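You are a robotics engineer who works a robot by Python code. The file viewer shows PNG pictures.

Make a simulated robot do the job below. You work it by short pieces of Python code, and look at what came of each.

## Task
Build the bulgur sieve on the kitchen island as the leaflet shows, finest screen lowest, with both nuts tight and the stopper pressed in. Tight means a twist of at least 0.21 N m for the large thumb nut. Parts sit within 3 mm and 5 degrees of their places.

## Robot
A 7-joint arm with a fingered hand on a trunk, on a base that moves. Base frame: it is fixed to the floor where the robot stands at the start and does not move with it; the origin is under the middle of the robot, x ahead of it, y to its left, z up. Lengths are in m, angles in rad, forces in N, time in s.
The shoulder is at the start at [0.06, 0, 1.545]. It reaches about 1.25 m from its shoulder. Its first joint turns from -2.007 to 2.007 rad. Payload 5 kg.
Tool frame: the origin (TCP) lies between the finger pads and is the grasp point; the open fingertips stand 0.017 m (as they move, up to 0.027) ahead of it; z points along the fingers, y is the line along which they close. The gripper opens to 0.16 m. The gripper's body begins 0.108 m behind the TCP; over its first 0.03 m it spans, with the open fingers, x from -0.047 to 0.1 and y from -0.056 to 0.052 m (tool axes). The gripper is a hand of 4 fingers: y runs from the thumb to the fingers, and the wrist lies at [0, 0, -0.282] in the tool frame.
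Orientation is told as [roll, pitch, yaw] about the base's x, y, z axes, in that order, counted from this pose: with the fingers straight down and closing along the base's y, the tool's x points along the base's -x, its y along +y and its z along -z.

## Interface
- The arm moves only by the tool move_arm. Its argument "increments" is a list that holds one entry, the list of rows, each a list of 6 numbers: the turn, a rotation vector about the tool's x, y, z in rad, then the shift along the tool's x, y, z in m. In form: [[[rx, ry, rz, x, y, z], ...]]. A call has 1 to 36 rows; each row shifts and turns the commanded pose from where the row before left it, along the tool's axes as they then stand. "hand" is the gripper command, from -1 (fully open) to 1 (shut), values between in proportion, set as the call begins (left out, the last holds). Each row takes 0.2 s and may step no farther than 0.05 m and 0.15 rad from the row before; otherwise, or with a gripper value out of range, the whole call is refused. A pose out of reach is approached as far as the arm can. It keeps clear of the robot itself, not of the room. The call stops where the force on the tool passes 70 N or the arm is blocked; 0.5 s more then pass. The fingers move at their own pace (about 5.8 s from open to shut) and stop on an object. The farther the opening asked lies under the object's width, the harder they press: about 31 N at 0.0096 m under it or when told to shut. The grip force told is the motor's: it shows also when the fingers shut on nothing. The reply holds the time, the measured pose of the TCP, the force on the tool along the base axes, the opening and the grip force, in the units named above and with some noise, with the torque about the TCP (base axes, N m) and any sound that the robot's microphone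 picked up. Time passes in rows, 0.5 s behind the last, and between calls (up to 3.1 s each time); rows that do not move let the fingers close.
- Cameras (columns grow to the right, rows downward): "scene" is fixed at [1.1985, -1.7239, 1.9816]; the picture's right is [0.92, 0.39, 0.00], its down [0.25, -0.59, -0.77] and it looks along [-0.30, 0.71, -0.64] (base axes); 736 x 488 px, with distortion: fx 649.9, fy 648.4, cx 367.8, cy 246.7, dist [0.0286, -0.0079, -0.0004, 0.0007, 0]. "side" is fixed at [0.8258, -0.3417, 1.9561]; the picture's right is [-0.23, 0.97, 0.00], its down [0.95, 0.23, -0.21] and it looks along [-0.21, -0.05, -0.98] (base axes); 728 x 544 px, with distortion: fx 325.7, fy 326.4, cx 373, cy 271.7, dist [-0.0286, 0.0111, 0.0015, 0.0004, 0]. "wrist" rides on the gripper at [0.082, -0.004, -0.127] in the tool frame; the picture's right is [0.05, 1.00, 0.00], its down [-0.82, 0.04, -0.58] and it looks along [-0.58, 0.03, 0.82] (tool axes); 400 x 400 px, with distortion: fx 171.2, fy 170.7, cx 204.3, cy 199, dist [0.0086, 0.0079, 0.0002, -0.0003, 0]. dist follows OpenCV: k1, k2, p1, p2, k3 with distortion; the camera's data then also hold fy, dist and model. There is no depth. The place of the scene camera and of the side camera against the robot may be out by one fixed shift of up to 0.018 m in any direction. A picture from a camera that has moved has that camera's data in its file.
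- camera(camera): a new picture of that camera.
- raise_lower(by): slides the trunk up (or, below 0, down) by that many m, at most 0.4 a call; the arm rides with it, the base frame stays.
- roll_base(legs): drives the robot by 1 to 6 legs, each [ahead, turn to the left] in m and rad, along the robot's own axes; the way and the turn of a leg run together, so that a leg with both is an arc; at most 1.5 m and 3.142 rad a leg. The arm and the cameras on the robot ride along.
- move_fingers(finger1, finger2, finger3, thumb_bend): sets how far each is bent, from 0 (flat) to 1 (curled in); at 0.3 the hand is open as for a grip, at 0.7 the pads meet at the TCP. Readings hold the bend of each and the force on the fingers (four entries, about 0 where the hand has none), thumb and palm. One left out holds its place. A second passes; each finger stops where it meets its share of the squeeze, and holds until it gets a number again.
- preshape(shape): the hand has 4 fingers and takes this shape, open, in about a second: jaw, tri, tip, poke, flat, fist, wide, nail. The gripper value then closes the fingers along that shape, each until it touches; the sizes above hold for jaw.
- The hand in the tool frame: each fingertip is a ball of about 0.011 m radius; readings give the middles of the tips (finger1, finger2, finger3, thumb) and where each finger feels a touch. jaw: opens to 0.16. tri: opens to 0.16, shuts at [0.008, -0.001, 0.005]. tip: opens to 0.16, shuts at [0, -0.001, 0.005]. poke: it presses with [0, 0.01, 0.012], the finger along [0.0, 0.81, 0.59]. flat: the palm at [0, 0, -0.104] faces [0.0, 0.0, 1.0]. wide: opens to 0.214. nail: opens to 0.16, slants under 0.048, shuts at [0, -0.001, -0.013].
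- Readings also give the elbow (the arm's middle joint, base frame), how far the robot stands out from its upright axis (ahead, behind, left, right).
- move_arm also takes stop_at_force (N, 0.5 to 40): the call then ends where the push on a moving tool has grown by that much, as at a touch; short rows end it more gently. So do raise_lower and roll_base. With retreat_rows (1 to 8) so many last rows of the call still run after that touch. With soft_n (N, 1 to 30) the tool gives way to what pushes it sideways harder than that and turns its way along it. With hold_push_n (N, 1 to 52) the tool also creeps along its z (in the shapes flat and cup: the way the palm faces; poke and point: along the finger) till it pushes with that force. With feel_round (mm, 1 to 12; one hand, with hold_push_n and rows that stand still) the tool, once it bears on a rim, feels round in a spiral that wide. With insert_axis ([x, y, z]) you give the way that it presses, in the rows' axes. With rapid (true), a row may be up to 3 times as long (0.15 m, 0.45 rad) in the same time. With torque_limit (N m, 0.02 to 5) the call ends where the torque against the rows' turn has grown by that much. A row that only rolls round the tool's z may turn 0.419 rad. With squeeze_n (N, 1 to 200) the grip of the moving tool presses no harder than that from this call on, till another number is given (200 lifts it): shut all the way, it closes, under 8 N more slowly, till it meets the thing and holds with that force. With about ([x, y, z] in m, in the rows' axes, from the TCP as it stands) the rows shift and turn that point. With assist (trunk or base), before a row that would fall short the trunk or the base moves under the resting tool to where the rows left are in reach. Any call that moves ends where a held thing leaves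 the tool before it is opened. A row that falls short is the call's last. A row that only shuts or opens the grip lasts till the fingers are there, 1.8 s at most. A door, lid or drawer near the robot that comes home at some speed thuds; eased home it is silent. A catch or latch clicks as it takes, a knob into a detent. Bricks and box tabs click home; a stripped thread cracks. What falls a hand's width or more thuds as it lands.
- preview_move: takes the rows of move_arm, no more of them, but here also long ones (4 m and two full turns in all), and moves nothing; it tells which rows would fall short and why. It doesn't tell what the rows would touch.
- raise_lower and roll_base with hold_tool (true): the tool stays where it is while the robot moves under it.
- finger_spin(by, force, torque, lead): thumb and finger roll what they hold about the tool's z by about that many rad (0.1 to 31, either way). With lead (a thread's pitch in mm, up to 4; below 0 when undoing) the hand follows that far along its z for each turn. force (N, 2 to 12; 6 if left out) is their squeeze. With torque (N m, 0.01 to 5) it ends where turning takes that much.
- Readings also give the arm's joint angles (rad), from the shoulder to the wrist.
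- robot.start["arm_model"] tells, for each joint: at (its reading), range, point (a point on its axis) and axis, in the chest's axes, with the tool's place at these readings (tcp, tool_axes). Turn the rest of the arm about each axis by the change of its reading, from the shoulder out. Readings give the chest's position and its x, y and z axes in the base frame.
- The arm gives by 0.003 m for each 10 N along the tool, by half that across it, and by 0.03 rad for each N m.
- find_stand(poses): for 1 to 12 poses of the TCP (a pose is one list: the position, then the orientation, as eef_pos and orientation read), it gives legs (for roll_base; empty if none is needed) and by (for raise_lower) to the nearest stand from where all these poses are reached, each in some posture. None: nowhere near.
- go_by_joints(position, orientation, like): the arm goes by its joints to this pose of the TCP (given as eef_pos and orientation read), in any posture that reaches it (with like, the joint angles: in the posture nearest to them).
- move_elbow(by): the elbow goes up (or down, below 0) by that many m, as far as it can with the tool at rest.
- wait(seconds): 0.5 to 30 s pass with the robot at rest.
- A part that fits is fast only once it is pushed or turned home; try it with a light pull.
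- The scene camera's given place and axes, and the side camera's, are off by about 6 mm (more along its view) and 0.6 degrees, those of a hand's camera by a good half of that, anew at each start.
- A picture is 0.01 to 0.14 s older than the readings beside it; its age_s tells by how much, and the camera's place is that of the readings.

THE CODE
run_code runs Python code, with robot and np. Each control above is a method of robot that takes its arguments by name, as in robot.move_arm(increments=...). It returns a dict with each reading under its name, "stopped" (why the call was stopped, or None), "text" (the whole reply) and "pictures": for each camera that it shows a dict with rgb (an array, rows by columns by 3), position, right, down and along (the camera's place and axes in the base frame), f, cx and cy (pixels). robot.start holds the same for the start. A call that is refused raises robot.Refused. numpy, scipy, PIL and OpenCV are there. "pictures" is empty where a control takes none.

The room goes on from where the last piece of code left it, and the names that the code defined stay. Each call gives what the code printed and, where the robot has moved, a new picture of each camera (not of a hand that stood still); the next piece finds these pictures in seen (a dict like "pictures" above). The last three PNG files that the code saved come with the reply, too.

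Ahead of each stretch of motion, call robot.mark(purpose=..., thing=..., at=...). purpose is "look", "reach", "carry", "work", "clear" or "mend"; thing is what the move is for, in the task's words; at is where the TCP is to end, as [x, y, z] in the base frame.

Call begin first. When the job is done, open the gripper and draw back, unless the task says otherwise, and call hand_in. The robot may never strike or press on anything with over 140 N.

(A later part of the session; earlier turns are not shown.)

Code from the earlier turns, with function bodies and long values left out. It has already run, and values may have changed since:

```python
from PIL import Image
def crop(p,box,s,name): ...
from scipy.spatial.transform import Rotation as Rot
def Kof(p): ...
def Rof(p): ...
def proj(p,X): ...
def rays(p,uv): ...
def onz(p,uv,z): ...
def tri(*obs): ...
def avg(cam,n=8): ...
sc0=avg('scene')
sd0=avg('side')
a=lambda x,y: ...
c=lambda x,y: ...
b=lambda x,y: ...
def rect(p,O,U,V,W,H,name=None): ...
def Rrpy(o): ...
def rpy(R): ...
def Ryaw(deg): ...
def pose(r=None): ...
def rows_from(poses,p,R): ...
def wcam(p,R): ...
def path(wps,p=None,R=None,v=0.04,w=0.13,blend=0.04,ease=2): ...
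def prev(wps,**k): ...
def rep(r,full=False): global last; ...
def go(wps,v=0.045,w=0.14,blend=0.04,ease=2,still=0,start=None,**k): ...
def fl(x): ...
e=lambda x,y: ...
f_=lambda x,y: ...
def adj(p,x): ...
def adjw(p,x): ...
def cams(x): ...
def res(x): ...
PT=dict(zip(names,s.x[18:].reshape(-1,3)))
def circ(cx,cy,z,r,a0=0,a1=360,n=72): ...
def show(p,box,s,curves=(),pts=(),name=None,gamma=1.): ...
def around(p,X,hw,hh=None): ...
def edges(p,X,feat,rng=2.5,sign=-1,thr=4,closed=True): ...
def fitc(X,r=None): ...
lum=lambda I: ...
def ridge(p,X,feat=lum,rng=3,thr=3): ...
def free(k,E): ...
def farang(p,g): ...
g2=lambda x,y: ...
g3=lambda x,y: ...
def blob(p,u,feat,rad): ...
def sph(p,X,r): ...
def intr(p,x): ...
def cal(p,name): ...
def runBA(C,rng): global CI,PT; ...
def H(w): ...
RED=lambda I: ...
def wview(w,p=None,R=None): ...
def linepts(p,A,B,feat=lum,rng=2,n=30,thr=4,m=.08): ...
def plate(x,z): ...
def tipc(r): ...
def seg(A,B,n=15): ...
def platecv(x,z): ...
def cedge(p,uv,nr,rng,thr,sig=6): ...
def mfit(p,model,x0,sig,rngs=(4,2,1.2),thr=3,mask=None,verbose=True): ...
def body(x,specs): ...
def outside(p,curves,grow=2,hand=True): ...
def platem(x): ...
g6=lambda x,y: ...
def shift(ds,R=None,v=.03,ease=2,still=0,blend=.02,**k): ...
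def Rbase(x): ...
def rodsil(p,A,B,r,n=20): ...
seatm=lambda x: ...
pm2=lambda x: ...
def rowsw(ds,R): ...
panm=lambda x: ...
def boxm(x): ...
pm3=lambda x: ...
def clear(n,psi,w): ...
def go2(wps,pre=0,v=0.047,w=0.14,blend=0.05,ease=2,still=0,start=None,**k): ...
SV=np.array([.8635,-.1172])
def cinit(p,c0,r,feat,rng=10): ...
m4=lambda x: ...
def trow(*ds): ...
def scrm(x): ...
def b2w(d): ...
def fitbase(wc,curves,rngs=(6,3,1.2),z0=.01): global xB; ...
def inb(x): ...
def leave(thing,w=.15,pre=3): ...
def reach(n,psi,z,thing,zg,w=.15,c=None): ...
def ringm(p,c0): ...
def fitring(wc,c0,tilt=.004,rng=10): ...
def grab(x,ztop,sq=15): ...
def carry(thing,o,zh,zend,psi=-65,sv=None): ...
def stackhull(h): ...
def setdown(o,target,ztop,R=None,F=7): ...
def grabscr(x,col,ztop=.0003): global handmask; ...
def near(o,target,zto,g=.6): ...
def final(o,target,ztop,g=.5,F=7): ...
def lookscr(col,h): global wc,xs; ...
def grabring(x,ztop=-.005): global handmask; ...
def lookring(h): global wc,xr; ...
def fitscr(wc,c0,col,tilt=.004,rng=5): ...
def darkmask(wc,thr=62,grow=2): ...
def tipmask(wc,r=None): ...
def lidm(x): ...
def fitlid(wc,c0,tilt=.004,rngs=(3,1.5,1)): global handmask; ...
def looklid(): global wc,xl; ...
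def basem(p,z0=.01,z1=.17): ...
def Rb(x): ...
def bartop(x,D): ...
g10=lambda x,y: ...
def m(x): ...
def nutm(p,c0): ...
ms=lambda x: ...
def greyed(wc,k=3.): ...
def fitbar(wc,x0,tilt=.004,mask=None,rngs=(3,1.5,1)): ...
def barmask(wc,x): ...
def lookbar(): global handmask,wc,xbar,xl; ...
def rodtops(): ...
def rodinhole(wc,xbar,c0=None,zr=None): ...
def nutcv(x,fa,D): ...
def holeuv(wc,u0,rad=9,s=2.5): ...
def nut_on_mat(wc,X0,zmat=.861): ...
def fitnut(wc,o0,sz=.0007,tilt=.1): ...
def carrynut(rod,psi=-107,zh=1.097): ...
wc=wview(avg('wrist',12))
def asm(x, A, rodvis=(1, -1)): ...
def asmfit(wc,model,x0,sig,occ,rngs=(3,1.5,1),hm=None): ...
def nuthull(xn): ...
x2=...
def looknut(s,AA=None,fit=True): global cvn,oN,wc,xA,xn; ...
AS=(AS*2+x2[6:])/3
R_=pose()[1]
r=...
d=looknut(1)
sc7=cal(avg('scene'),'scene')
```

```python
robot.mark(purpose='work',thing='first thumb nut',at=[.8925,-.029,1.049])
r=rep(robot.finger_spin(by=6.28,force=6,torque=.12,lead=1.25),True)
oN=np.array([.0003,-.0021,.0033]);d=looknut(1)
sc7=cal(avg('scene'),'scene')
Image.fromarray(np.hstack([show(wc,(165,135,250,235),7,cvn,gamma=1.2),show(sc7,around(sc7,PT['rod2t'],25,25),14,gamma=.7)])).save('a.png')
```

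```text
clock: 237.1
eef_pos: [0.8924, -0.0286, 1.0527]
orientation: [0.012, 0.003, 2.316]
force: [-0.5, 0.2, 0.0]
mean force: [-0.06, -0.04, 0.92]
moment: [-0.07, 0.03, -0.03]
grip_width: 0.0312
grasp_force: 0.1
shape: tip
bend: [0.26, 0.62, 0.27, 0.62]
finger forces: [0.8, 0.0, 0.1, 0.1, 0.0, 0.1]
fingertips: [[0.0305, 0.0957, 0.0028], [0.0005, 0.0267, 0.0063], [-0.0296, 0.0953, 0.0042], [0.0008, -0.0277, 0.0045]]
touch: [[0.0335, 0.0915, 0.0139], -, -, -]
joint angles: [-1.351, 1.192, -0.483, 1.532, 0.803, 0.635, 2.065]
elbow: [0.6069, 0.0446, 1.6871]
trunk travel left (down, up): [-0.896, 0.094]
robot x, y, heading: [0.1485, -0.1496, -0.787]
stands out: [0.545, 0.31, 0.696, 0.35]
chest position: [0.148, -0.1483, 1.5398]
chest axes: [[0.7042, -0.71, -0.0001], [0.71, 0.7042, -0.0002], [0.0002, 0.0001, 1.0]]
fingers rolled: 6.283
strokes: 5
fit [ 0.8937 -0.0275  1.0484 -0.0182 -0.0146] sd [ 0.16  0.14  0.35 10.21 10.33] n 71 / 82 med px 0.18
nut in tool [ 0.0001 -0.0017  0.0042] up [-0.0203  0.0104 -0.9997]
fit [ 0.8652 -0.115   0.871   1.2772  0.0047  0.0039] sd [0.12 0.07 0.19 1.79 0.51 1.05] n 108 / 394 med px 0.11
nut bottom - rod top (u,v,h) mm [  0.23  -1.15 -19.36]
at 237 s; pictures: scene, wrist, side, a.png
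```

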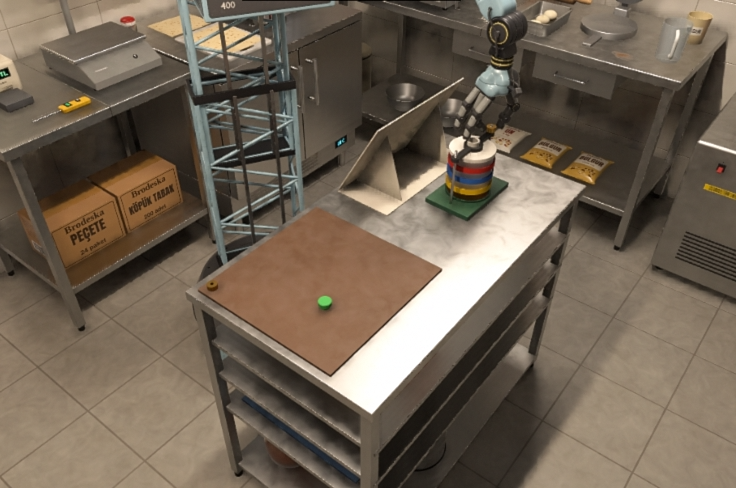

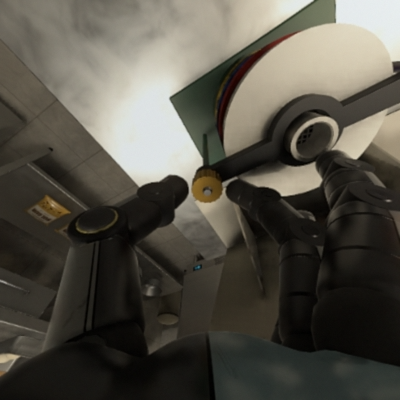

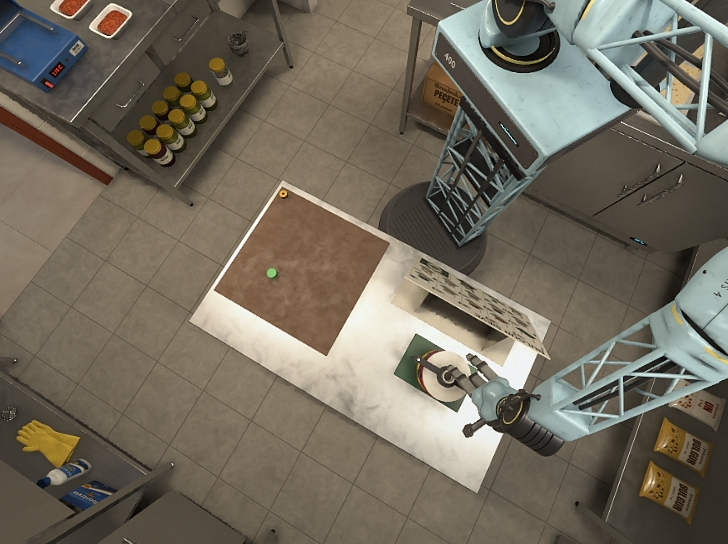

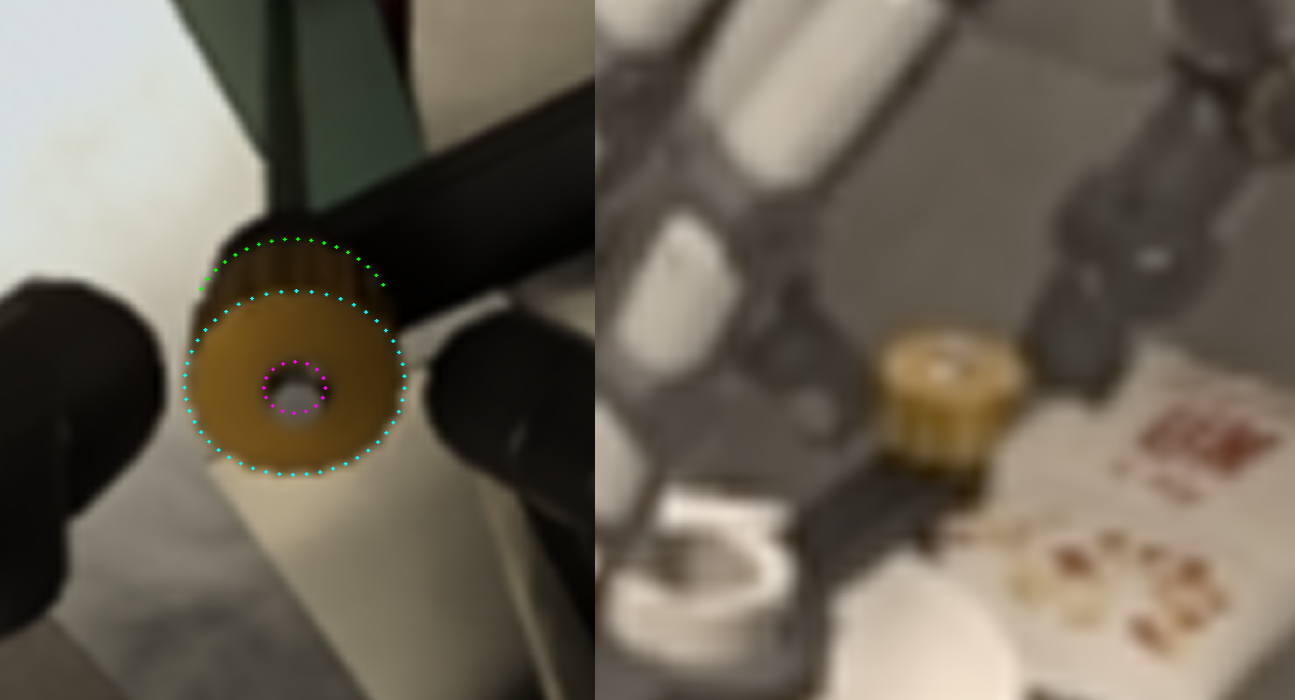

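```python
r=rep(robot.move_fingers(finger1=.05,finger3=.05));print(r['fingertips'],r['bend'])
wc=wview(avg('wrist',12));oN=np.array([.0003,-.0021,.004]);xn,oN,cvn=fitnut(wc,oN,.002,.005)
x3,E=asmfit(wc,lambda x:asm(x,x[6:],(-1,)),np.r_[.8645,-.115,.871,1.275,0,0,AS],[.004]*3+[.01,.005,.005]+[.0003,.001,.001,.001,.006,.001,.001,.001],[nuthull(xn)],hm=tipmask(wc),rngs=(5,3,1.5,1))
print(AS,'nut top in base',Rbase(x3).T@(xn[:3]-x3[:3]))
_=show(wc,(140,0,400,230),4.5,[np.vstack(asm(x3,x3[6:]))],name='a.png',gamma=.7)
sc7=cal(avg('scene'),'scene');_=show(sc7,around(sc7,[*SV,1.0],45,45),9,gamma=.9,name='b.png')
```

```text
t 238.4 p [0.8926, -0.0283, 1.0524] o [  0.6   0.1 132.8] F [-0.2, -0.1, 0.5] M [0.01, 0.0, 0.0] w 0.1303 g 0.1 ff [0.1, 0.0, 0.1, 0.0, 0.0, 0.0] stop None
   q [-1.347, 1.19, -0.482, 1.534, 0.805, 0.632, 2.061] elb [0.6082, 0.0438, 1.694] ['mean force: [0.11, 0.0, 0.05]']
[[0.0296, 0.1139, -0.006], [0.0005, 0.0267, 0.0063], [-0.0296, 0.1128, -0.0064], [0.0008, -0.0277, 0.0045]] [0.12, 0.62, 0.13, 0.62]
fit [ 0.8935 -0.0274  1.048  -0.0029 -0.0038] sd [0.17 0.16 0.38 4.46 4.46] n 73 / 82 med px 0.24
nut in tool [ 0.     -0.0013  0.0044] up [-0.0037  0.0108 -0.9999]
fit [ 0.8676 -0.1154  0.8697  1.2745 -0.0014 -0.0067  0.1827 -0.0008  0.0003  0.161   0.0005  0.      0.0009  0.1732] sd [0.06 0.11 0.29 0.85 2.52 2.57 0.3  0.49 0.46 0.37 2.13 0.55 0.49 0.41] n 207 / 394 med px 0.12
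[ 0.1827 -0.0008  0.0005  0.161  -0.0011  0.0013  0.0001  0.1737] nut top in base [ 0.0918 -0.0003  0.1782]
at 238 s; pictures: scene, wrist, side, a.png, b.png
```

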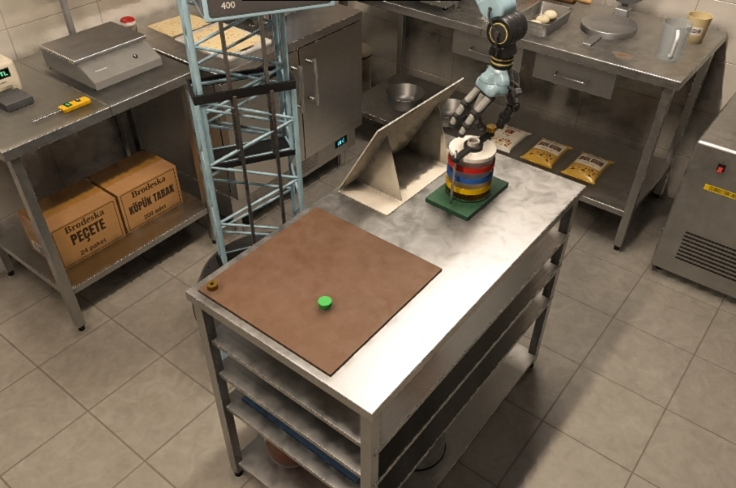

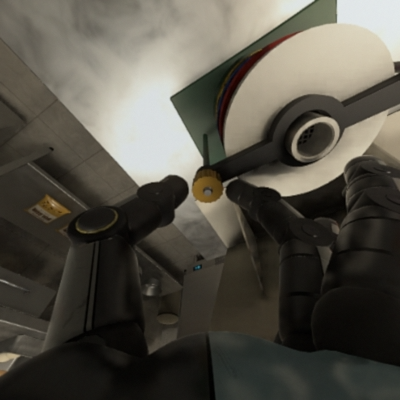

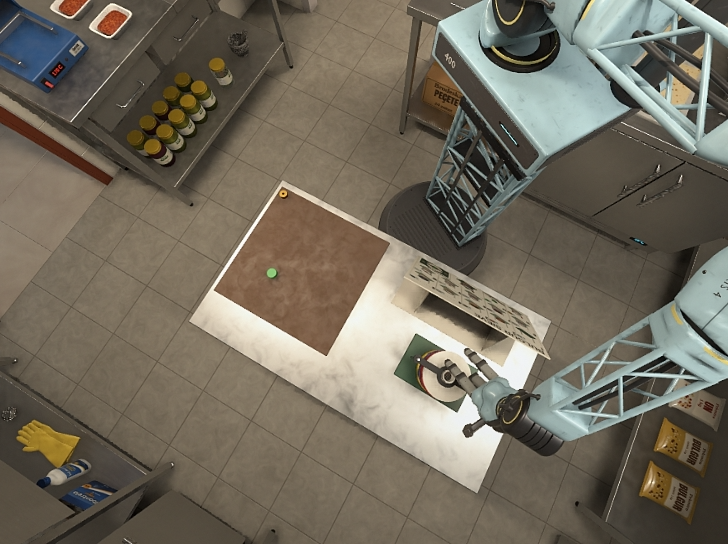

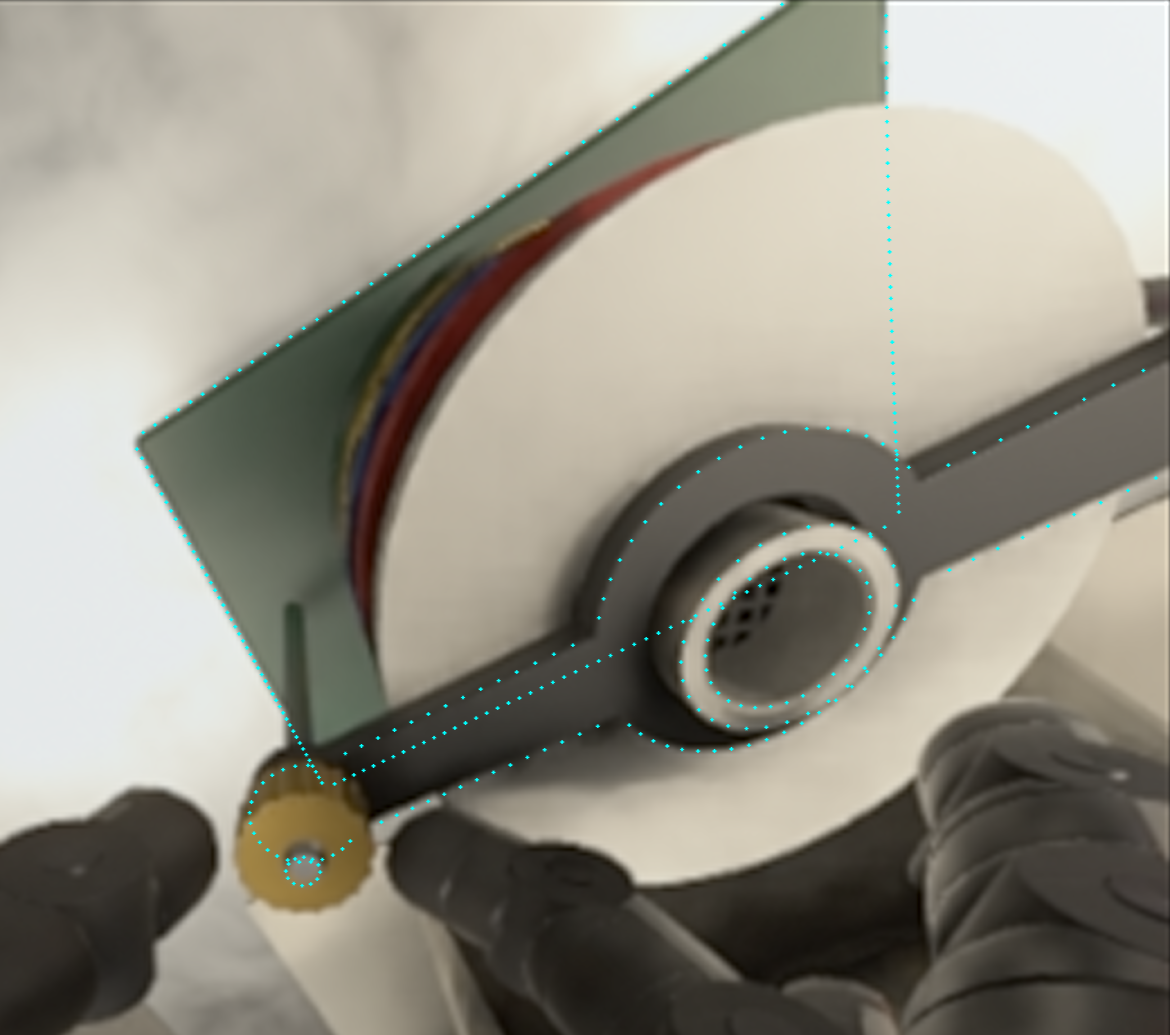

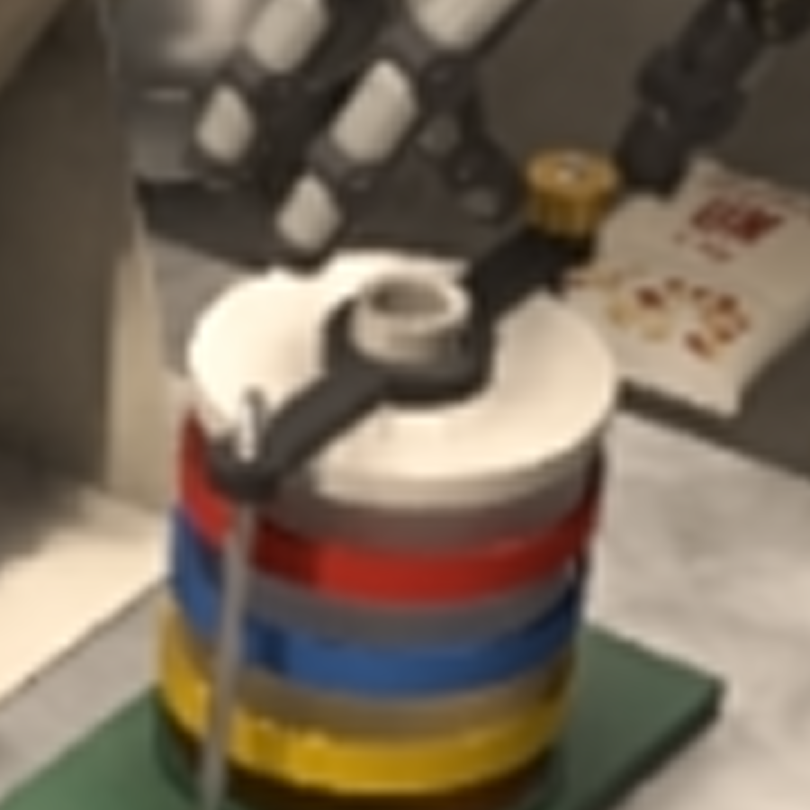

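```python
def roll(a,dz=0.,step=.38,d0=(0,0),**k):
    n=int(np.ceil(abs(a)/step))+1;sp=np.ones(n);sp[0]=sp[-1]=.5;sp/=sp.sum()
    rows=[[0.,0.,float(a*s),0.,0.,float(dz*s)] for s in sp]
    return rep(robot.move_arm(increments=[rows],**k))
r=rep(robot.move_fingers(finger1=.02,finger3=.02,finger2=.595,thumb_bend=.595));print(r['fingertips'],r['bend'])
r=roll(-2.09);print(r['fingertips'])
def lookall(s,others=()):
    global wc,xn,oN,x3
    wc=wview(avg('wrist',12));xn,oN,cvn=fitnut(wc,oN,.002,.005)
    x3,E=asmfit(wc,lambda x:asm(x,x[6:],(-s,) if not others else ()),np.r_[.8635,-.1145,.871,1.275,0,0,AS],[.004]*3+[.01,.005,.005]+[.0003,.001,.001,.001,.006,.002,.002,.001],[nuthull(xn)]+list(others),hm=tipmask(wc),rngs=(5,3,1.5,1))
    print('nut top in base',Rbase(x3).T@(xn[:3]-x3[:3]),'bar',x3[7:11],'neck',x3[11:14])
lookall(1)
_=show(wc,(140,105,280,310),5.5,[np.vstack(asm(x3,x3[6:]))],name='a.png',gamma=.8)
```

```text
t 239.5 p [0.8926, -0.0283, 1.0524] o [  0.6   0.1 132.8] F [0.4, -0.2, -0.5] M [0.0, 0.02, -0.03] w 0.1304 g 0.1 ff [0.1, 0.0, 0.0, 0.0, 0.0, 0.0] stop None
   q [-1.347, 1.19, -0.482, 1.534, 0.805, 0.632, 2.061] elb [0.6082, 0.0438, 1.694] ['mean force: [-0.02, -0.13, -0.03]']
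[[0.0298, 0.1077, -0.0015], [0.0003, 0.0333, 0.0062], [-0.03, 0.1189, -0.0104], [-0.0004, -0.0345, 0.0042]] [0.15, 0.59, 0.08, 0.59]
t 241.4 p [0.8903, -0.0267, 1.0541] o [   0.1   -0.5 -107.4] F [-0.5, 0.5, 1.0] M [-0.04, 0.0, 0.01] w 0.1308 g 0.1 ff [0.0, 0.1, 0.0, 0.0, 0.0, 0.1] stop None
   q [-1.068, 1.115, -0.068, 1.541, 0.115, 0.494, 0.452] elb [0.6391, -0.0656, 1.723] ["joints allow a turn about the tool's z of: [3.142, -4.363]"]
[[0.0298, 0.1079, -0.0017], [0.0003, 0.0333, 0.0062], [-0.03, 0.1189, -0.0104], [-0.0004, -0.0345, 0.0042]]
fit [ 0.8895 -0.0263  1.0503  0.0001  0.0002] sd [0.07 0.2  0.36 4.18 4.53] n 77 / 82 med px 0.19
nut in tool [ 0.0002 -0.0009  0.0038] up [-0.008   0.0012 -1.    ]
fit [ 0.8626 -0.1124  0.8703  1.2775  0.0031  0.0018  0.1831 -0.0023  0.0005  0.1608 -0.0005 -0.0001  0.0019  0.1733] sd [0.12 0.1  0.25 1.51 2.11 1.71 0.23 0.55 0.23 0.41 1.9  0.74 0.26 0.54] n 237 / 394 med px 0.1
nut top in base [ 0.0906 -0.0004  0.1797] bar [-0.0023  0.0005  0.1608 -0.0005] neck [-0.0001  0.0019  0.1733]
at 241 s; pictures: scene, wrist, side, a.png
```

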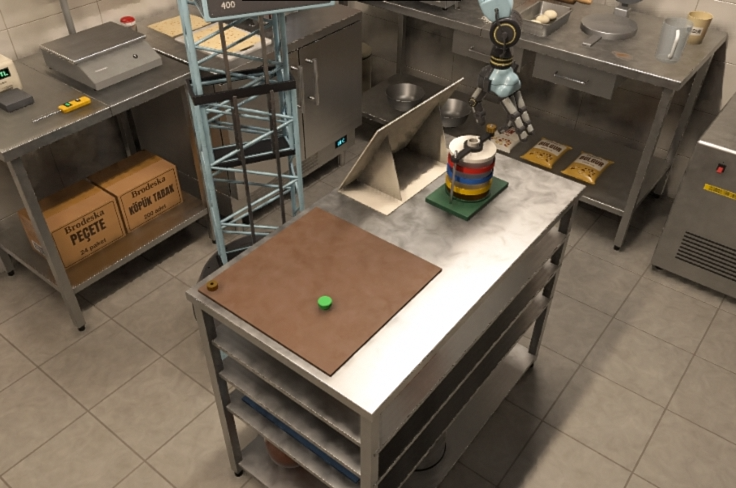

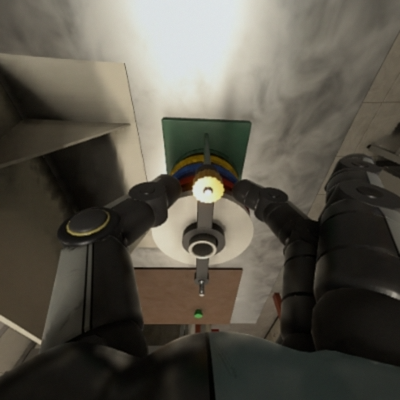

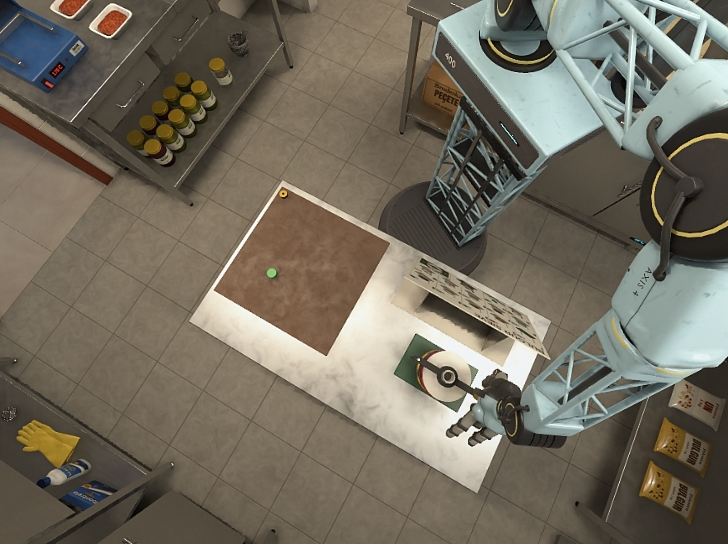

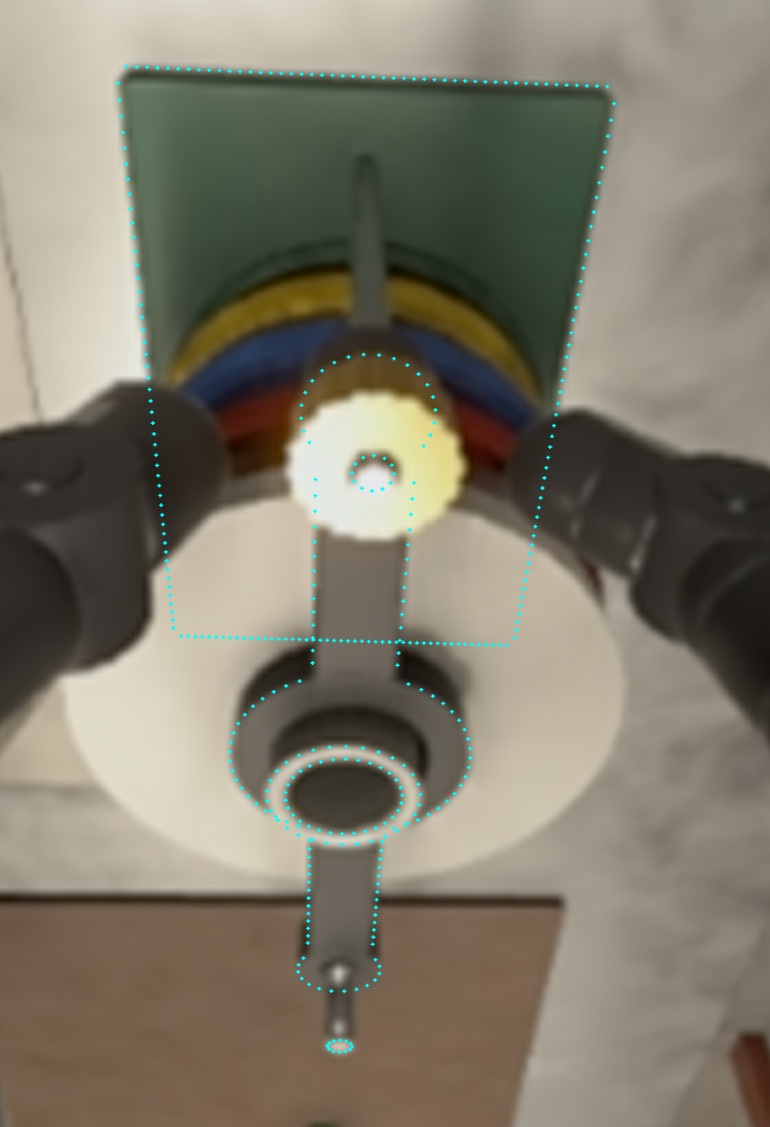

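```python
sc7=cal(avg('scene',16),'scene');sd7=cal(avg('side',16),'side')
i1=show(wc,(188,165,228,210),15,[circ(xn[0],xn[1],xn[2]+h,.0032,n=12) for h in(.002,.005)],gamma=2.2)
i2=show(sc7,around(sc7,PT['rod2t']-[0,0,.015],15,15),22.5,gamma=.7)
Image.fromarray(np.hstack([i1,i2])).save('a.png')
# fixed cameras: refine each on plate + rods of the first picture
def refine(p,box):
    def m(x):
        Rm=Rbase(x);Q=np.array([[i*x[6],j*x[7],0] for i,j in[(-1,1),(-1,-1),(1,-1),(1,1)]])@Rm.T+x[:3]
        o=[seg(Q[i],Q[(i+1)%4],40)[2:-2]-[0,0,.015*(i==0 and not box)] for i in range(4)]
        for sg in(-1,1): o+=rodsil(p,x[:3]+Rm@[sg*.0923,0,.01],x[:3]+Rm@[sg*.0923,0,.16],x[8],28)
        return o
    return mfit(p,m,[.8597,-.1178,.867,1.273,0,0,.1145,.0745,.004],[.002,.002,.001,.005,.01,.01,.001,.001,.001],rngs=(1.2,1,.8))[0],m
xsc,m1=refine(cal(sc0,'scene'),True);xsd,m2=refine(cal(sd0,'side'),False)
def layers(sc7,draw=True):
    Rm=Rbase(xsc);fa=farang(sc7,xsc)-np.degrees(xsc[3]);cv=[]
    for n,h,t,r_ in[('yel',.046,.016,.068),('blue',.0824,.016,.068),('red',.1185,.016,.068),('lid',.149,.0105,.0675)]:
        def m(x):
            cs=[circ(0,x[0],h+x[1],r_,fa+105,fa+255,40),circ(0,x[0],h+x[1]-t+x[2],r_,fa+105,fa+255,40)]
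            if n=='lid': cs.append(circ(0,x[0],h+x[1],r_,fa-100,fa+100,50))
            o=[c_@Rm.T+xsc[:3] for c_ in cs]
            return o+rodsil(sc7,xsc[:3]+Rm@[0,x[0],h+x[1]-t+.002],xsc[:3]+Rm@[0,x[0],h+x[1]-.002],r_,6)
        x,E=mfit(sc7,m,[0,0,0],[.003,.003,.002],rngs=(1.5,1,.8),verbose=False);print(n,'v, dh (mm)',(x*1000).round(1));cv.append(np.vstack(m(x)))
    return cv
cv=layers(sc7);_=show(sc7,around(sc7,[*SV,.96],42,48),10,cv,name='b.png')
```

```text
fit [ 0.8594 -0.1175  0.867   1.2758 -0.0028  0.0072  0.1146  0.0739  0.0038] sd [0.26 1.15 0.8  1.07 2.84 1.45 0.4  0.17 0.1 ] n 232 / 256 med px 0.1
fit [ 0.8604 -0.1173  0.8671  1.2737  0.0032  0.0052  0.1151  0.075   0.0037] sd [0.1  0.25 0.98 0.89 8.15 1.71 0.24 0.13 0.09] n 251 / 256 med px 0.1
yel v, dh (mm) [ 2.3  2.3 -3.8]
blue v, dh (mm) [ 1.9  2.2 -2.5]
red v, dh (mm) [ 1.7  0.9 -1.8]
lid v, dh (mm) [ 2.2 -1.8 -0.4]
at 241 s; pictures: a.png, b.png
```

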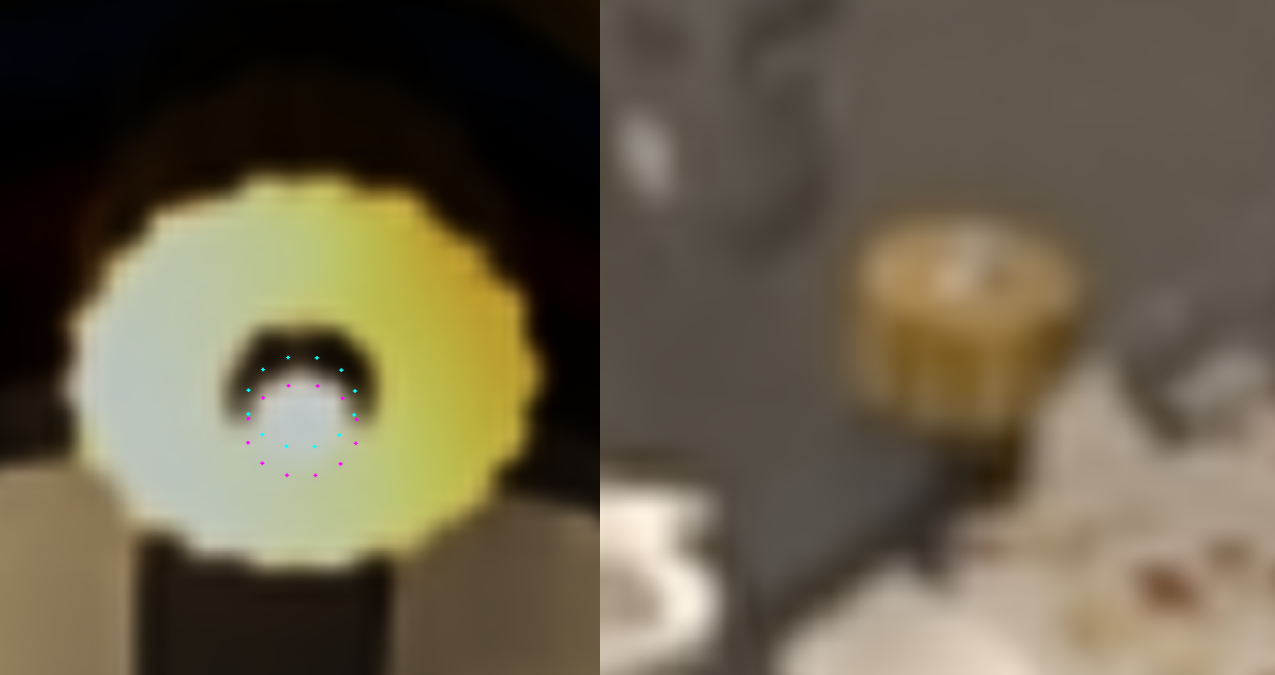

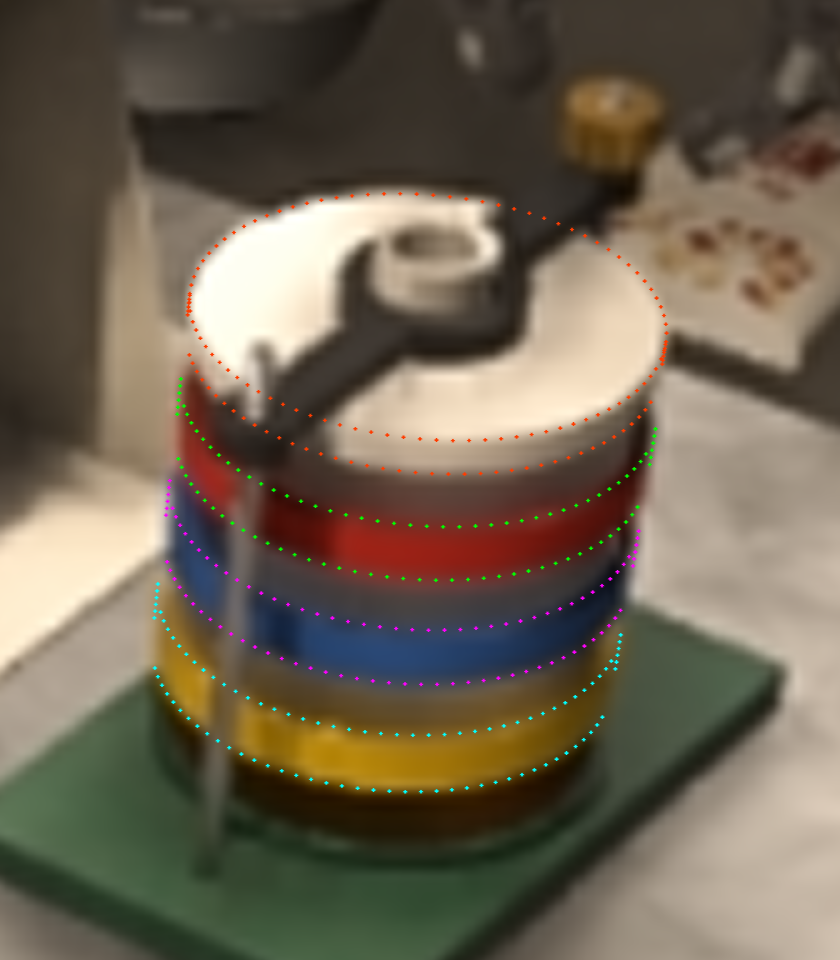

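```python
wn_a=wc;xn_a=xn.copy()
def rollrows(a,step=.38):
    n=int(np.ceil(abs(a)/step))+1;sp=np.ones(n);sp[0]=sp[-1]=.5;sp/=sp.sum()
    return [[0.,0.,float(a*s),0.,0.,0.] for s in sp]
def level_row(o=None,ztop=.003):
    p_,R_=pose();Rl_=Ryaw(np.degrees(rpy(R_)[2]));rv=Rot.from_matrix(R_.T@Rl_).as_rotvec()
    if np.linalg.norm(rv)<.005: rv*=0
    return [float(rv[0]),float(rv[1]),0.]+([0.,0.,0.] if o is None else fl([o[0]-.0002,o[1]+.0015,o[2]-ztop]))
def seenut():
    global wc,xn,oN
    wc=wview(avg('wrist',8));xn,oN,cvn=fitnut(wc,np.array([.0003,-.0015,.0037]),.002,.005)
    return show(wc,(183,162,233,217),8,[circ(xn[0],xn[1],xn[2]+h,.0032,n=10) for h in(.003,.008)],gamma=.9)
r=rep(robot.move_arm(increments=[[level_row()]+rollrows(-np.radians(190))],hand=H(.04)));print(r['fingertips'])
i1=seenut()
r=rep(robot.move_arm(increments=[[level_row(oN)]+[[0.]*6]*4+rollrows(np.radians(232))],hand=1,squeeze_n=9,hold_push_n=2,torque_limit=.12));print(r['fingertips'])
i2=seenut()
Image.fromarray(np.hstack([i1,i2])).save('a.png')
```

```text
t 244.2 p [0.8924, -0.0278, 1.0543] o [ 0.2  0.2 82.7] F [0.2, -0.4, 0.6] M [0.0, 0.04, -0.02] w 0.0392 g 0.1 ff [0.1, 0.0, 0.0, 0.0, 0.0, 0.0] stop None
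   q [-0.614, 1.23, 0.599, 1.539, -0.974, 0.698, -2.117] elb [0.6692, -0.2506, 1.6751] ["joints allow a turn about the tool's z of: [6.283, -1.047]"]
[[0.0288, 0.1252, -0.0144], [0.0003, 0.0303, 0.0057], [-0.0302, 0.1254, -0.0144], [-0.0001, -0.0328, 0.0039]]
fit [ 0.8939 -0.0286  1.0517  0.002   0.0004] sd [0.07 0.43 0.85 4.54 4.71] n 44 / 82 med px 0.24
nut in tool [ 0.0006 -0.0016  0.0026] up [ 0.005   0.0024 -1.    ]
t 250.7 p [0.892, -0.0298, 1.0526] o [  -0.3   -0.2 -149.7] F [-2.1, -1.2, 1.9] M [0.04, 0.02, 0.04] w 0.0237 g 9.1 ff [0.0, 8.2, 0.0, 0.0, 8.4, 0.0] stop None
   q [-1.152, 1.129, -0.195, 1.536, 0.37, 0.52, 0.993] elb [0.6327, -0.0338, 1.7138] ['touch: [-, [0.0012, 0.0131, 0.0064], -, [-0.0017, -0.014, 0.0061]]', "joints allow a turn about the tool's z of: [2.443, -5.061]"]
[[0.0302, 0.0953, 0.0036], [-0.0002, 0.021, 0.0063], [-0.0295, 0.0987, 0.0029], [0.0001, -0.0244, 0.0033]]
fit [ 0.8908 -0.028   1.0478  0.0014 -0.0029] sd [0.21 0.14 0.43 4.46 4.37] n 66 / 82 med px 0.23
nut in tool [-0.0001 -0.0022  0.0048] up [-0.0072 -0.0053 -1.    ]
at 251 s; pictures: scene, wrist, side, a.png
```

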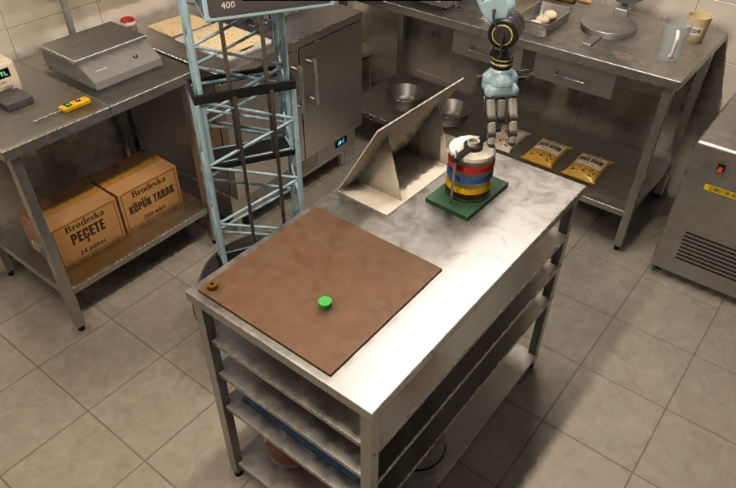

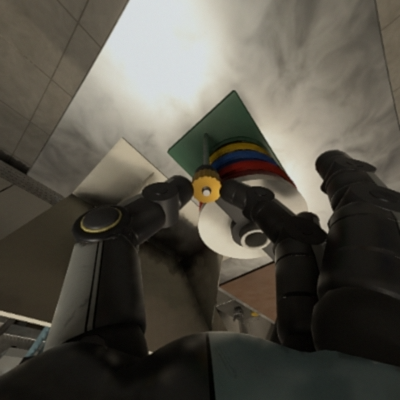

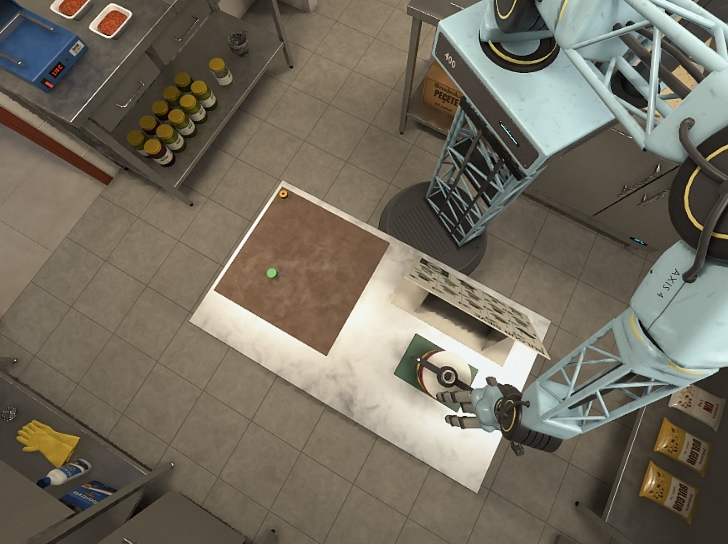

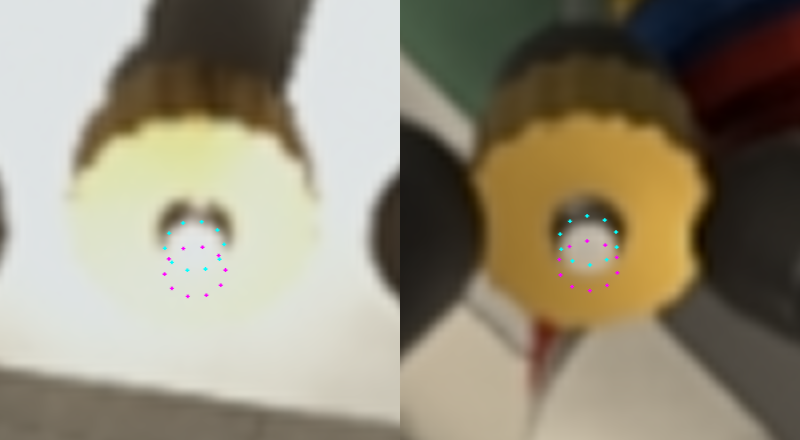

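```python
def prot():
    fa=farang(wc,xn);best=None
    for h0 in(.003,.0045,.006,.0075):
        x,E=mfit(wc,lambda x:[circ(x[2],x[3],xn[2]+x[0],x[1],n=20)],[h0,.0033,xn[0],xn[1]],[.002,.0001,.0001,.0001],rngs=(1.2,.8),verbose=False)
        if best is None or len(E)>best[1]: best=(x[0],len(E))
    print('protrusion mm',round(best[0]*1000,2),best[1]);return best[0]
def farend(s):
    p=cal(avg('scene'),'scene');return show(p,around(p,[*SV,1.02],36,27.5),8,gamma=.8)[:440]
prot()
def stroke(deg=232,ztop=.0028,sq=9,tl=.12):
    r=rep(robot.move_arm(increments=[[[0.]*6]*2+rollrows(-np.radians(deg))],hand=H(.04)));assert r['stopped'] is None
    seenut();o=oN.copy();assert np.abs(o[:2]).max()<.006
    o[2]=pose()[0][2]-(ZROD-PR)
    r=rep(robot.move_arm(increments=[[level_row(o,ztop)]+[[0.]*6]*4+rollrows(np.radians(deg))],hand=1,squeeze_n=sq,hold_push_n=2,torque_limit=tl))
    return r,seenut()
ZROD=1.0532;PR=.0043;ims=[]
for k in range(2):
    r,i=stroke();PR=prot();ims.append(i)
    if r['stopped']: break
Image.fromarray(np.hstack(ims+[farend(1)])).save('a.png')
```

```text
protrusion mm 4.55 20
t 255.0 p [0.8926, -0.0302, 1.0498] o [ 0.2  0.2 82.5] F [-0.7, 0.0, -0.6] M [-0.01, 0.03, 0.0] w 0.0408 g 0.0 ff [0.0, 0.0, 0.1, 0.0, 0.0, 0.0] stop None
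   q [-0.609, 1.237, 0.606, 1.538, -0.986, 0.702, -2.11] elb [0.6717, -0.2524, 1.6708] ["joints allow a turn about the tool's z of: [6.283, -1.047]"]
fit [ 0.894  -0.0299  1.0467  0.0032 -0.002 ] sd [0.07 0.42 0.81 4.59 4.73] n 45 / 82 med px 0.28
nut in tool [-0.0005 -0.0014  0.0031] up [ 0.0064  0.0046 -1.    ]
t 260.5 p [0.8917, -0.0297, 1.0518] o [  -0.2   -0.1 -149.9] F [-1.3, -1.8, 2.1] M [-0.01, 0.0, 0.03] w 0.0234 g 9.0 ff [0.1, 9.0, 0.0, 0.1, 8.1, 0.1] stop None
   q [-1.148, 1.127, -0.188, 1.539, 0.354, 0.511, 1.011] elb [0.6315, -0.0327, 1.7171] ['touch: [-, [-0.0014, 0.014, 0.0065], -, [0.0012, -0.0145, 0.0059]]', "joints allow a turn about the tool's z of: [2.443, -5.061]"]
fit [ 0.8906 -0.0277  1.0462  0.0016 -0.0018] sd [0.19 0.14 0.41 4.47 4.32] n 67 / 82 med px 0.19
nut in tool [ 0.0001 -0.0023  0.0056] up [-0.0043 -0.0026 -1.    ]
protrusion mm 5.31 18
t 265.0 p [0.8925, -0.0273, 1.0515] o [ 0.3  0.  82.4] F [-0.8, 0.3, 0.2] M [0.03, -0.01, 0.02] w 0.0407 g 0.1 ff [0.0, 0.0, 0.1, 0.0, 0.0, 0.0] stop None
   q [-0.606, 1.241, 0.614, 1.534, -0.99, 0.709, -2.107] elb [0.671, -0.2591, 1.6703] ["joints allow a turn about the tool's z of: [6.283, -1.047]"]
fit [ 0.8927 -0.0293  1.0484 -0.0018 -0.0008] sd [0.06 0.34 0.65 4.71 4.73] n 44 / 82 med px 0.24
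nut in tool [ 0.002  -0.0005  0.0031] up [-0.0016  0.007  -1.    ]
t 271.1 p [0.8937, -0.0281, 1.0506] o [  -0.1    0.6 -150. ] F [-0.6, 3.5, 2.7] M [0.02, 0.04, 0.03] w 0.0201 g 8.5 ff [0.1, 7.8, 0.0, 0.0, 11.5, 0.0] stop None
   q [-1.14, 1.127, -0.178, 1.545, 0.354, 0.494, 1.009] elb [0.6351, -0.0371, 1.7152] ['touch: [-, [0.0004, 0.0125, 0.0066], -, [0.0, -0.0144, 0.0046]]', "joints allow a turn about the tool's z of: [2.443, -5.061]"]
fit [ 0.8919 -0.0263  1.0462  0.0015 -0.0025] sd [0.2  0.16 0.44 4.57 4.32] n 60 / 82 med px 0.2
nut in tool [-0.0007 -0.0025  0.0044] up [ 0.007  -0.0009 -1.    ]
protrusion mm 6.44 18
at 271 s; pictures: scene, wrist, side, a.png
```

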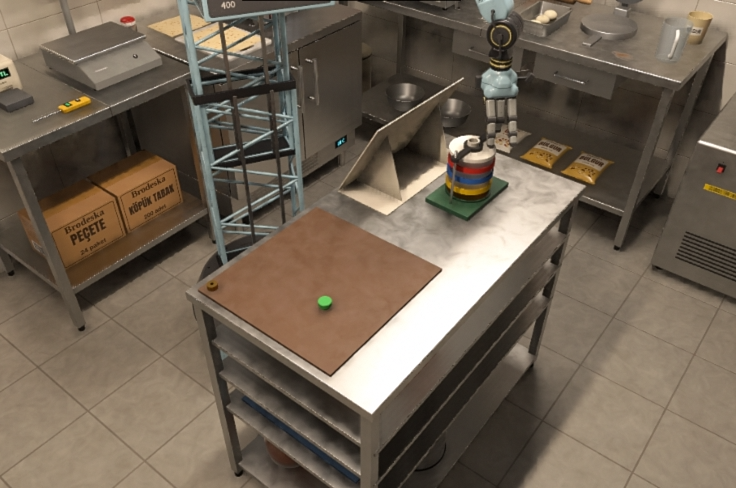

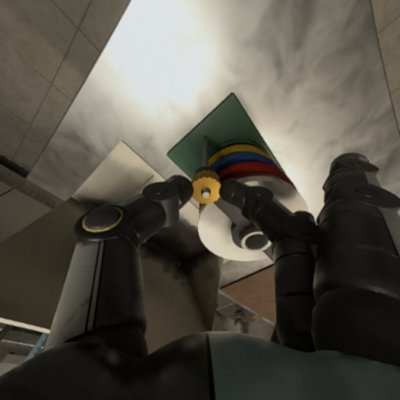

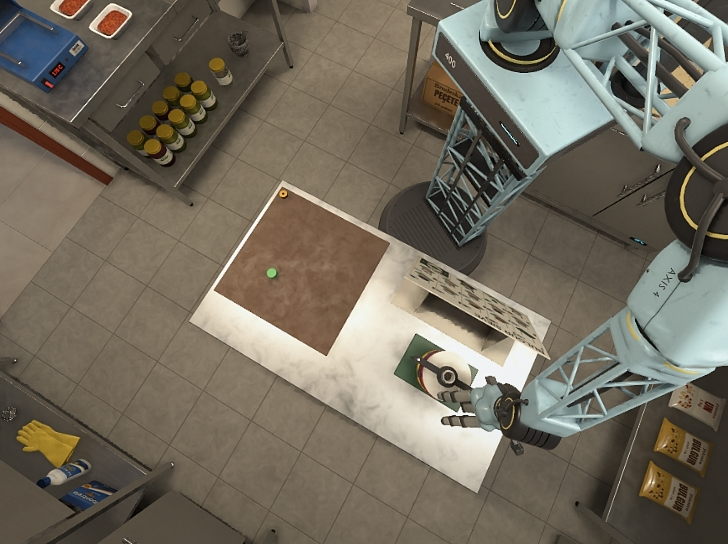

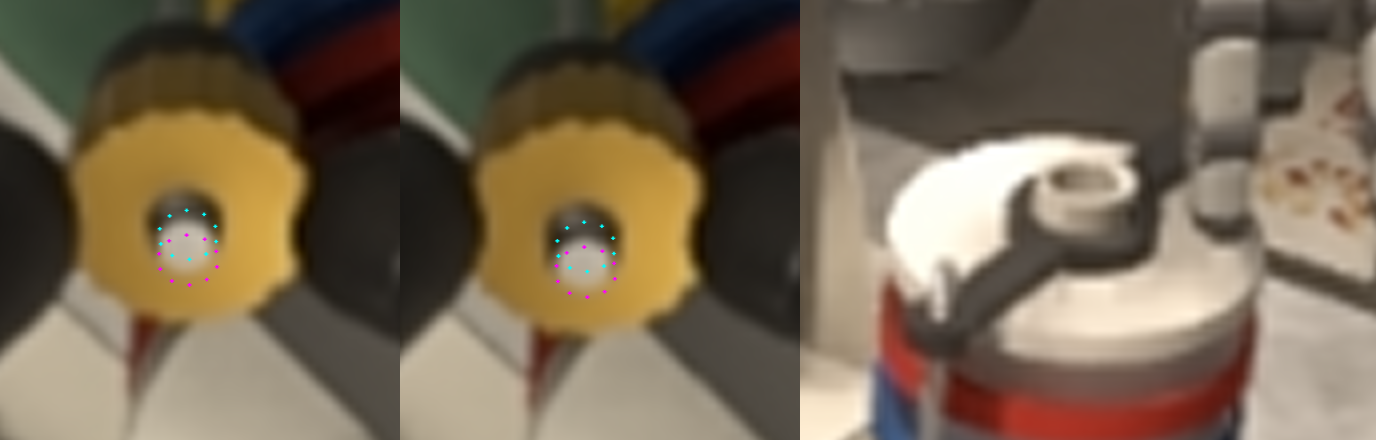

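```python
f0=farend(1)
r,i=stroke(ztop=.004);PR=prot()
Image.fromarray(np.hstack([i,f0,farend(1)])).save('a.png')
```

```text
t 276.4 p [0.893, -0.0299, 1.0504] o [-0.4  0.1 82.4] F [-0.4, 0.3, 0.3] M [0.0, -0.01, -0.01] w 0.04 g 0.1 ff [0.0, 0.1, 0.0, 0.0, 0.0, 0.1] stop None
   q [-0.607, 1.239, 0.607, 1.541, -1.005, 0.695, -2.093] elb [0.6707, -0.2561, 1.6706] ["joints allow a turn about the tool's z of: [6.283, -1.047]"]
fit [ 0.8943 -0.0282  1.0461  0.0012 -0.0018] sd [0.09 0.5  0.95 4.72 4.77] n 39 / 82 med px 0.35
nut in tool [-0.0019 -0.001   0.0043] up [ 0.0024 -0.0054 -1.    ]
t 281.7 p [0.8907, -0.0274, 1.0471] o [  -0.6    0.  -149.9] F [-1.8, -3.0, 1.9] M [-0.04, 0.02, 0.01] w 0.0253 g 9.5 ff [0.0, 8.4, 0.0, 0.0, 7.6, 0.0] stop None
   q [-1.134, 1.131, -0.173, 1.539, 0.344, 0.504, 1.012] elb [0.636, -0.0415, 1.7166] ['touch: [-, [0.0022, 0.0147, 0.0068], -, [0.0002, -0.0133, 0.004]]', "joints allow a turn about the tool's z of: [2.443, -5.061]"]
fit [ 0.8908 -0.0261  1.0434  0.0003 -0.0012] sd [0.19 0.13 0.4  4.46 4.36] n 67 / 82 med px 0.2
nut in tool [ 0.0007 -0.0011  0.0037] up [-0.0012 -0.0104 -0.9999]
protrusion mm 7.07 20
at 282 s; pictures: scene, wrist, side, a.png
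```

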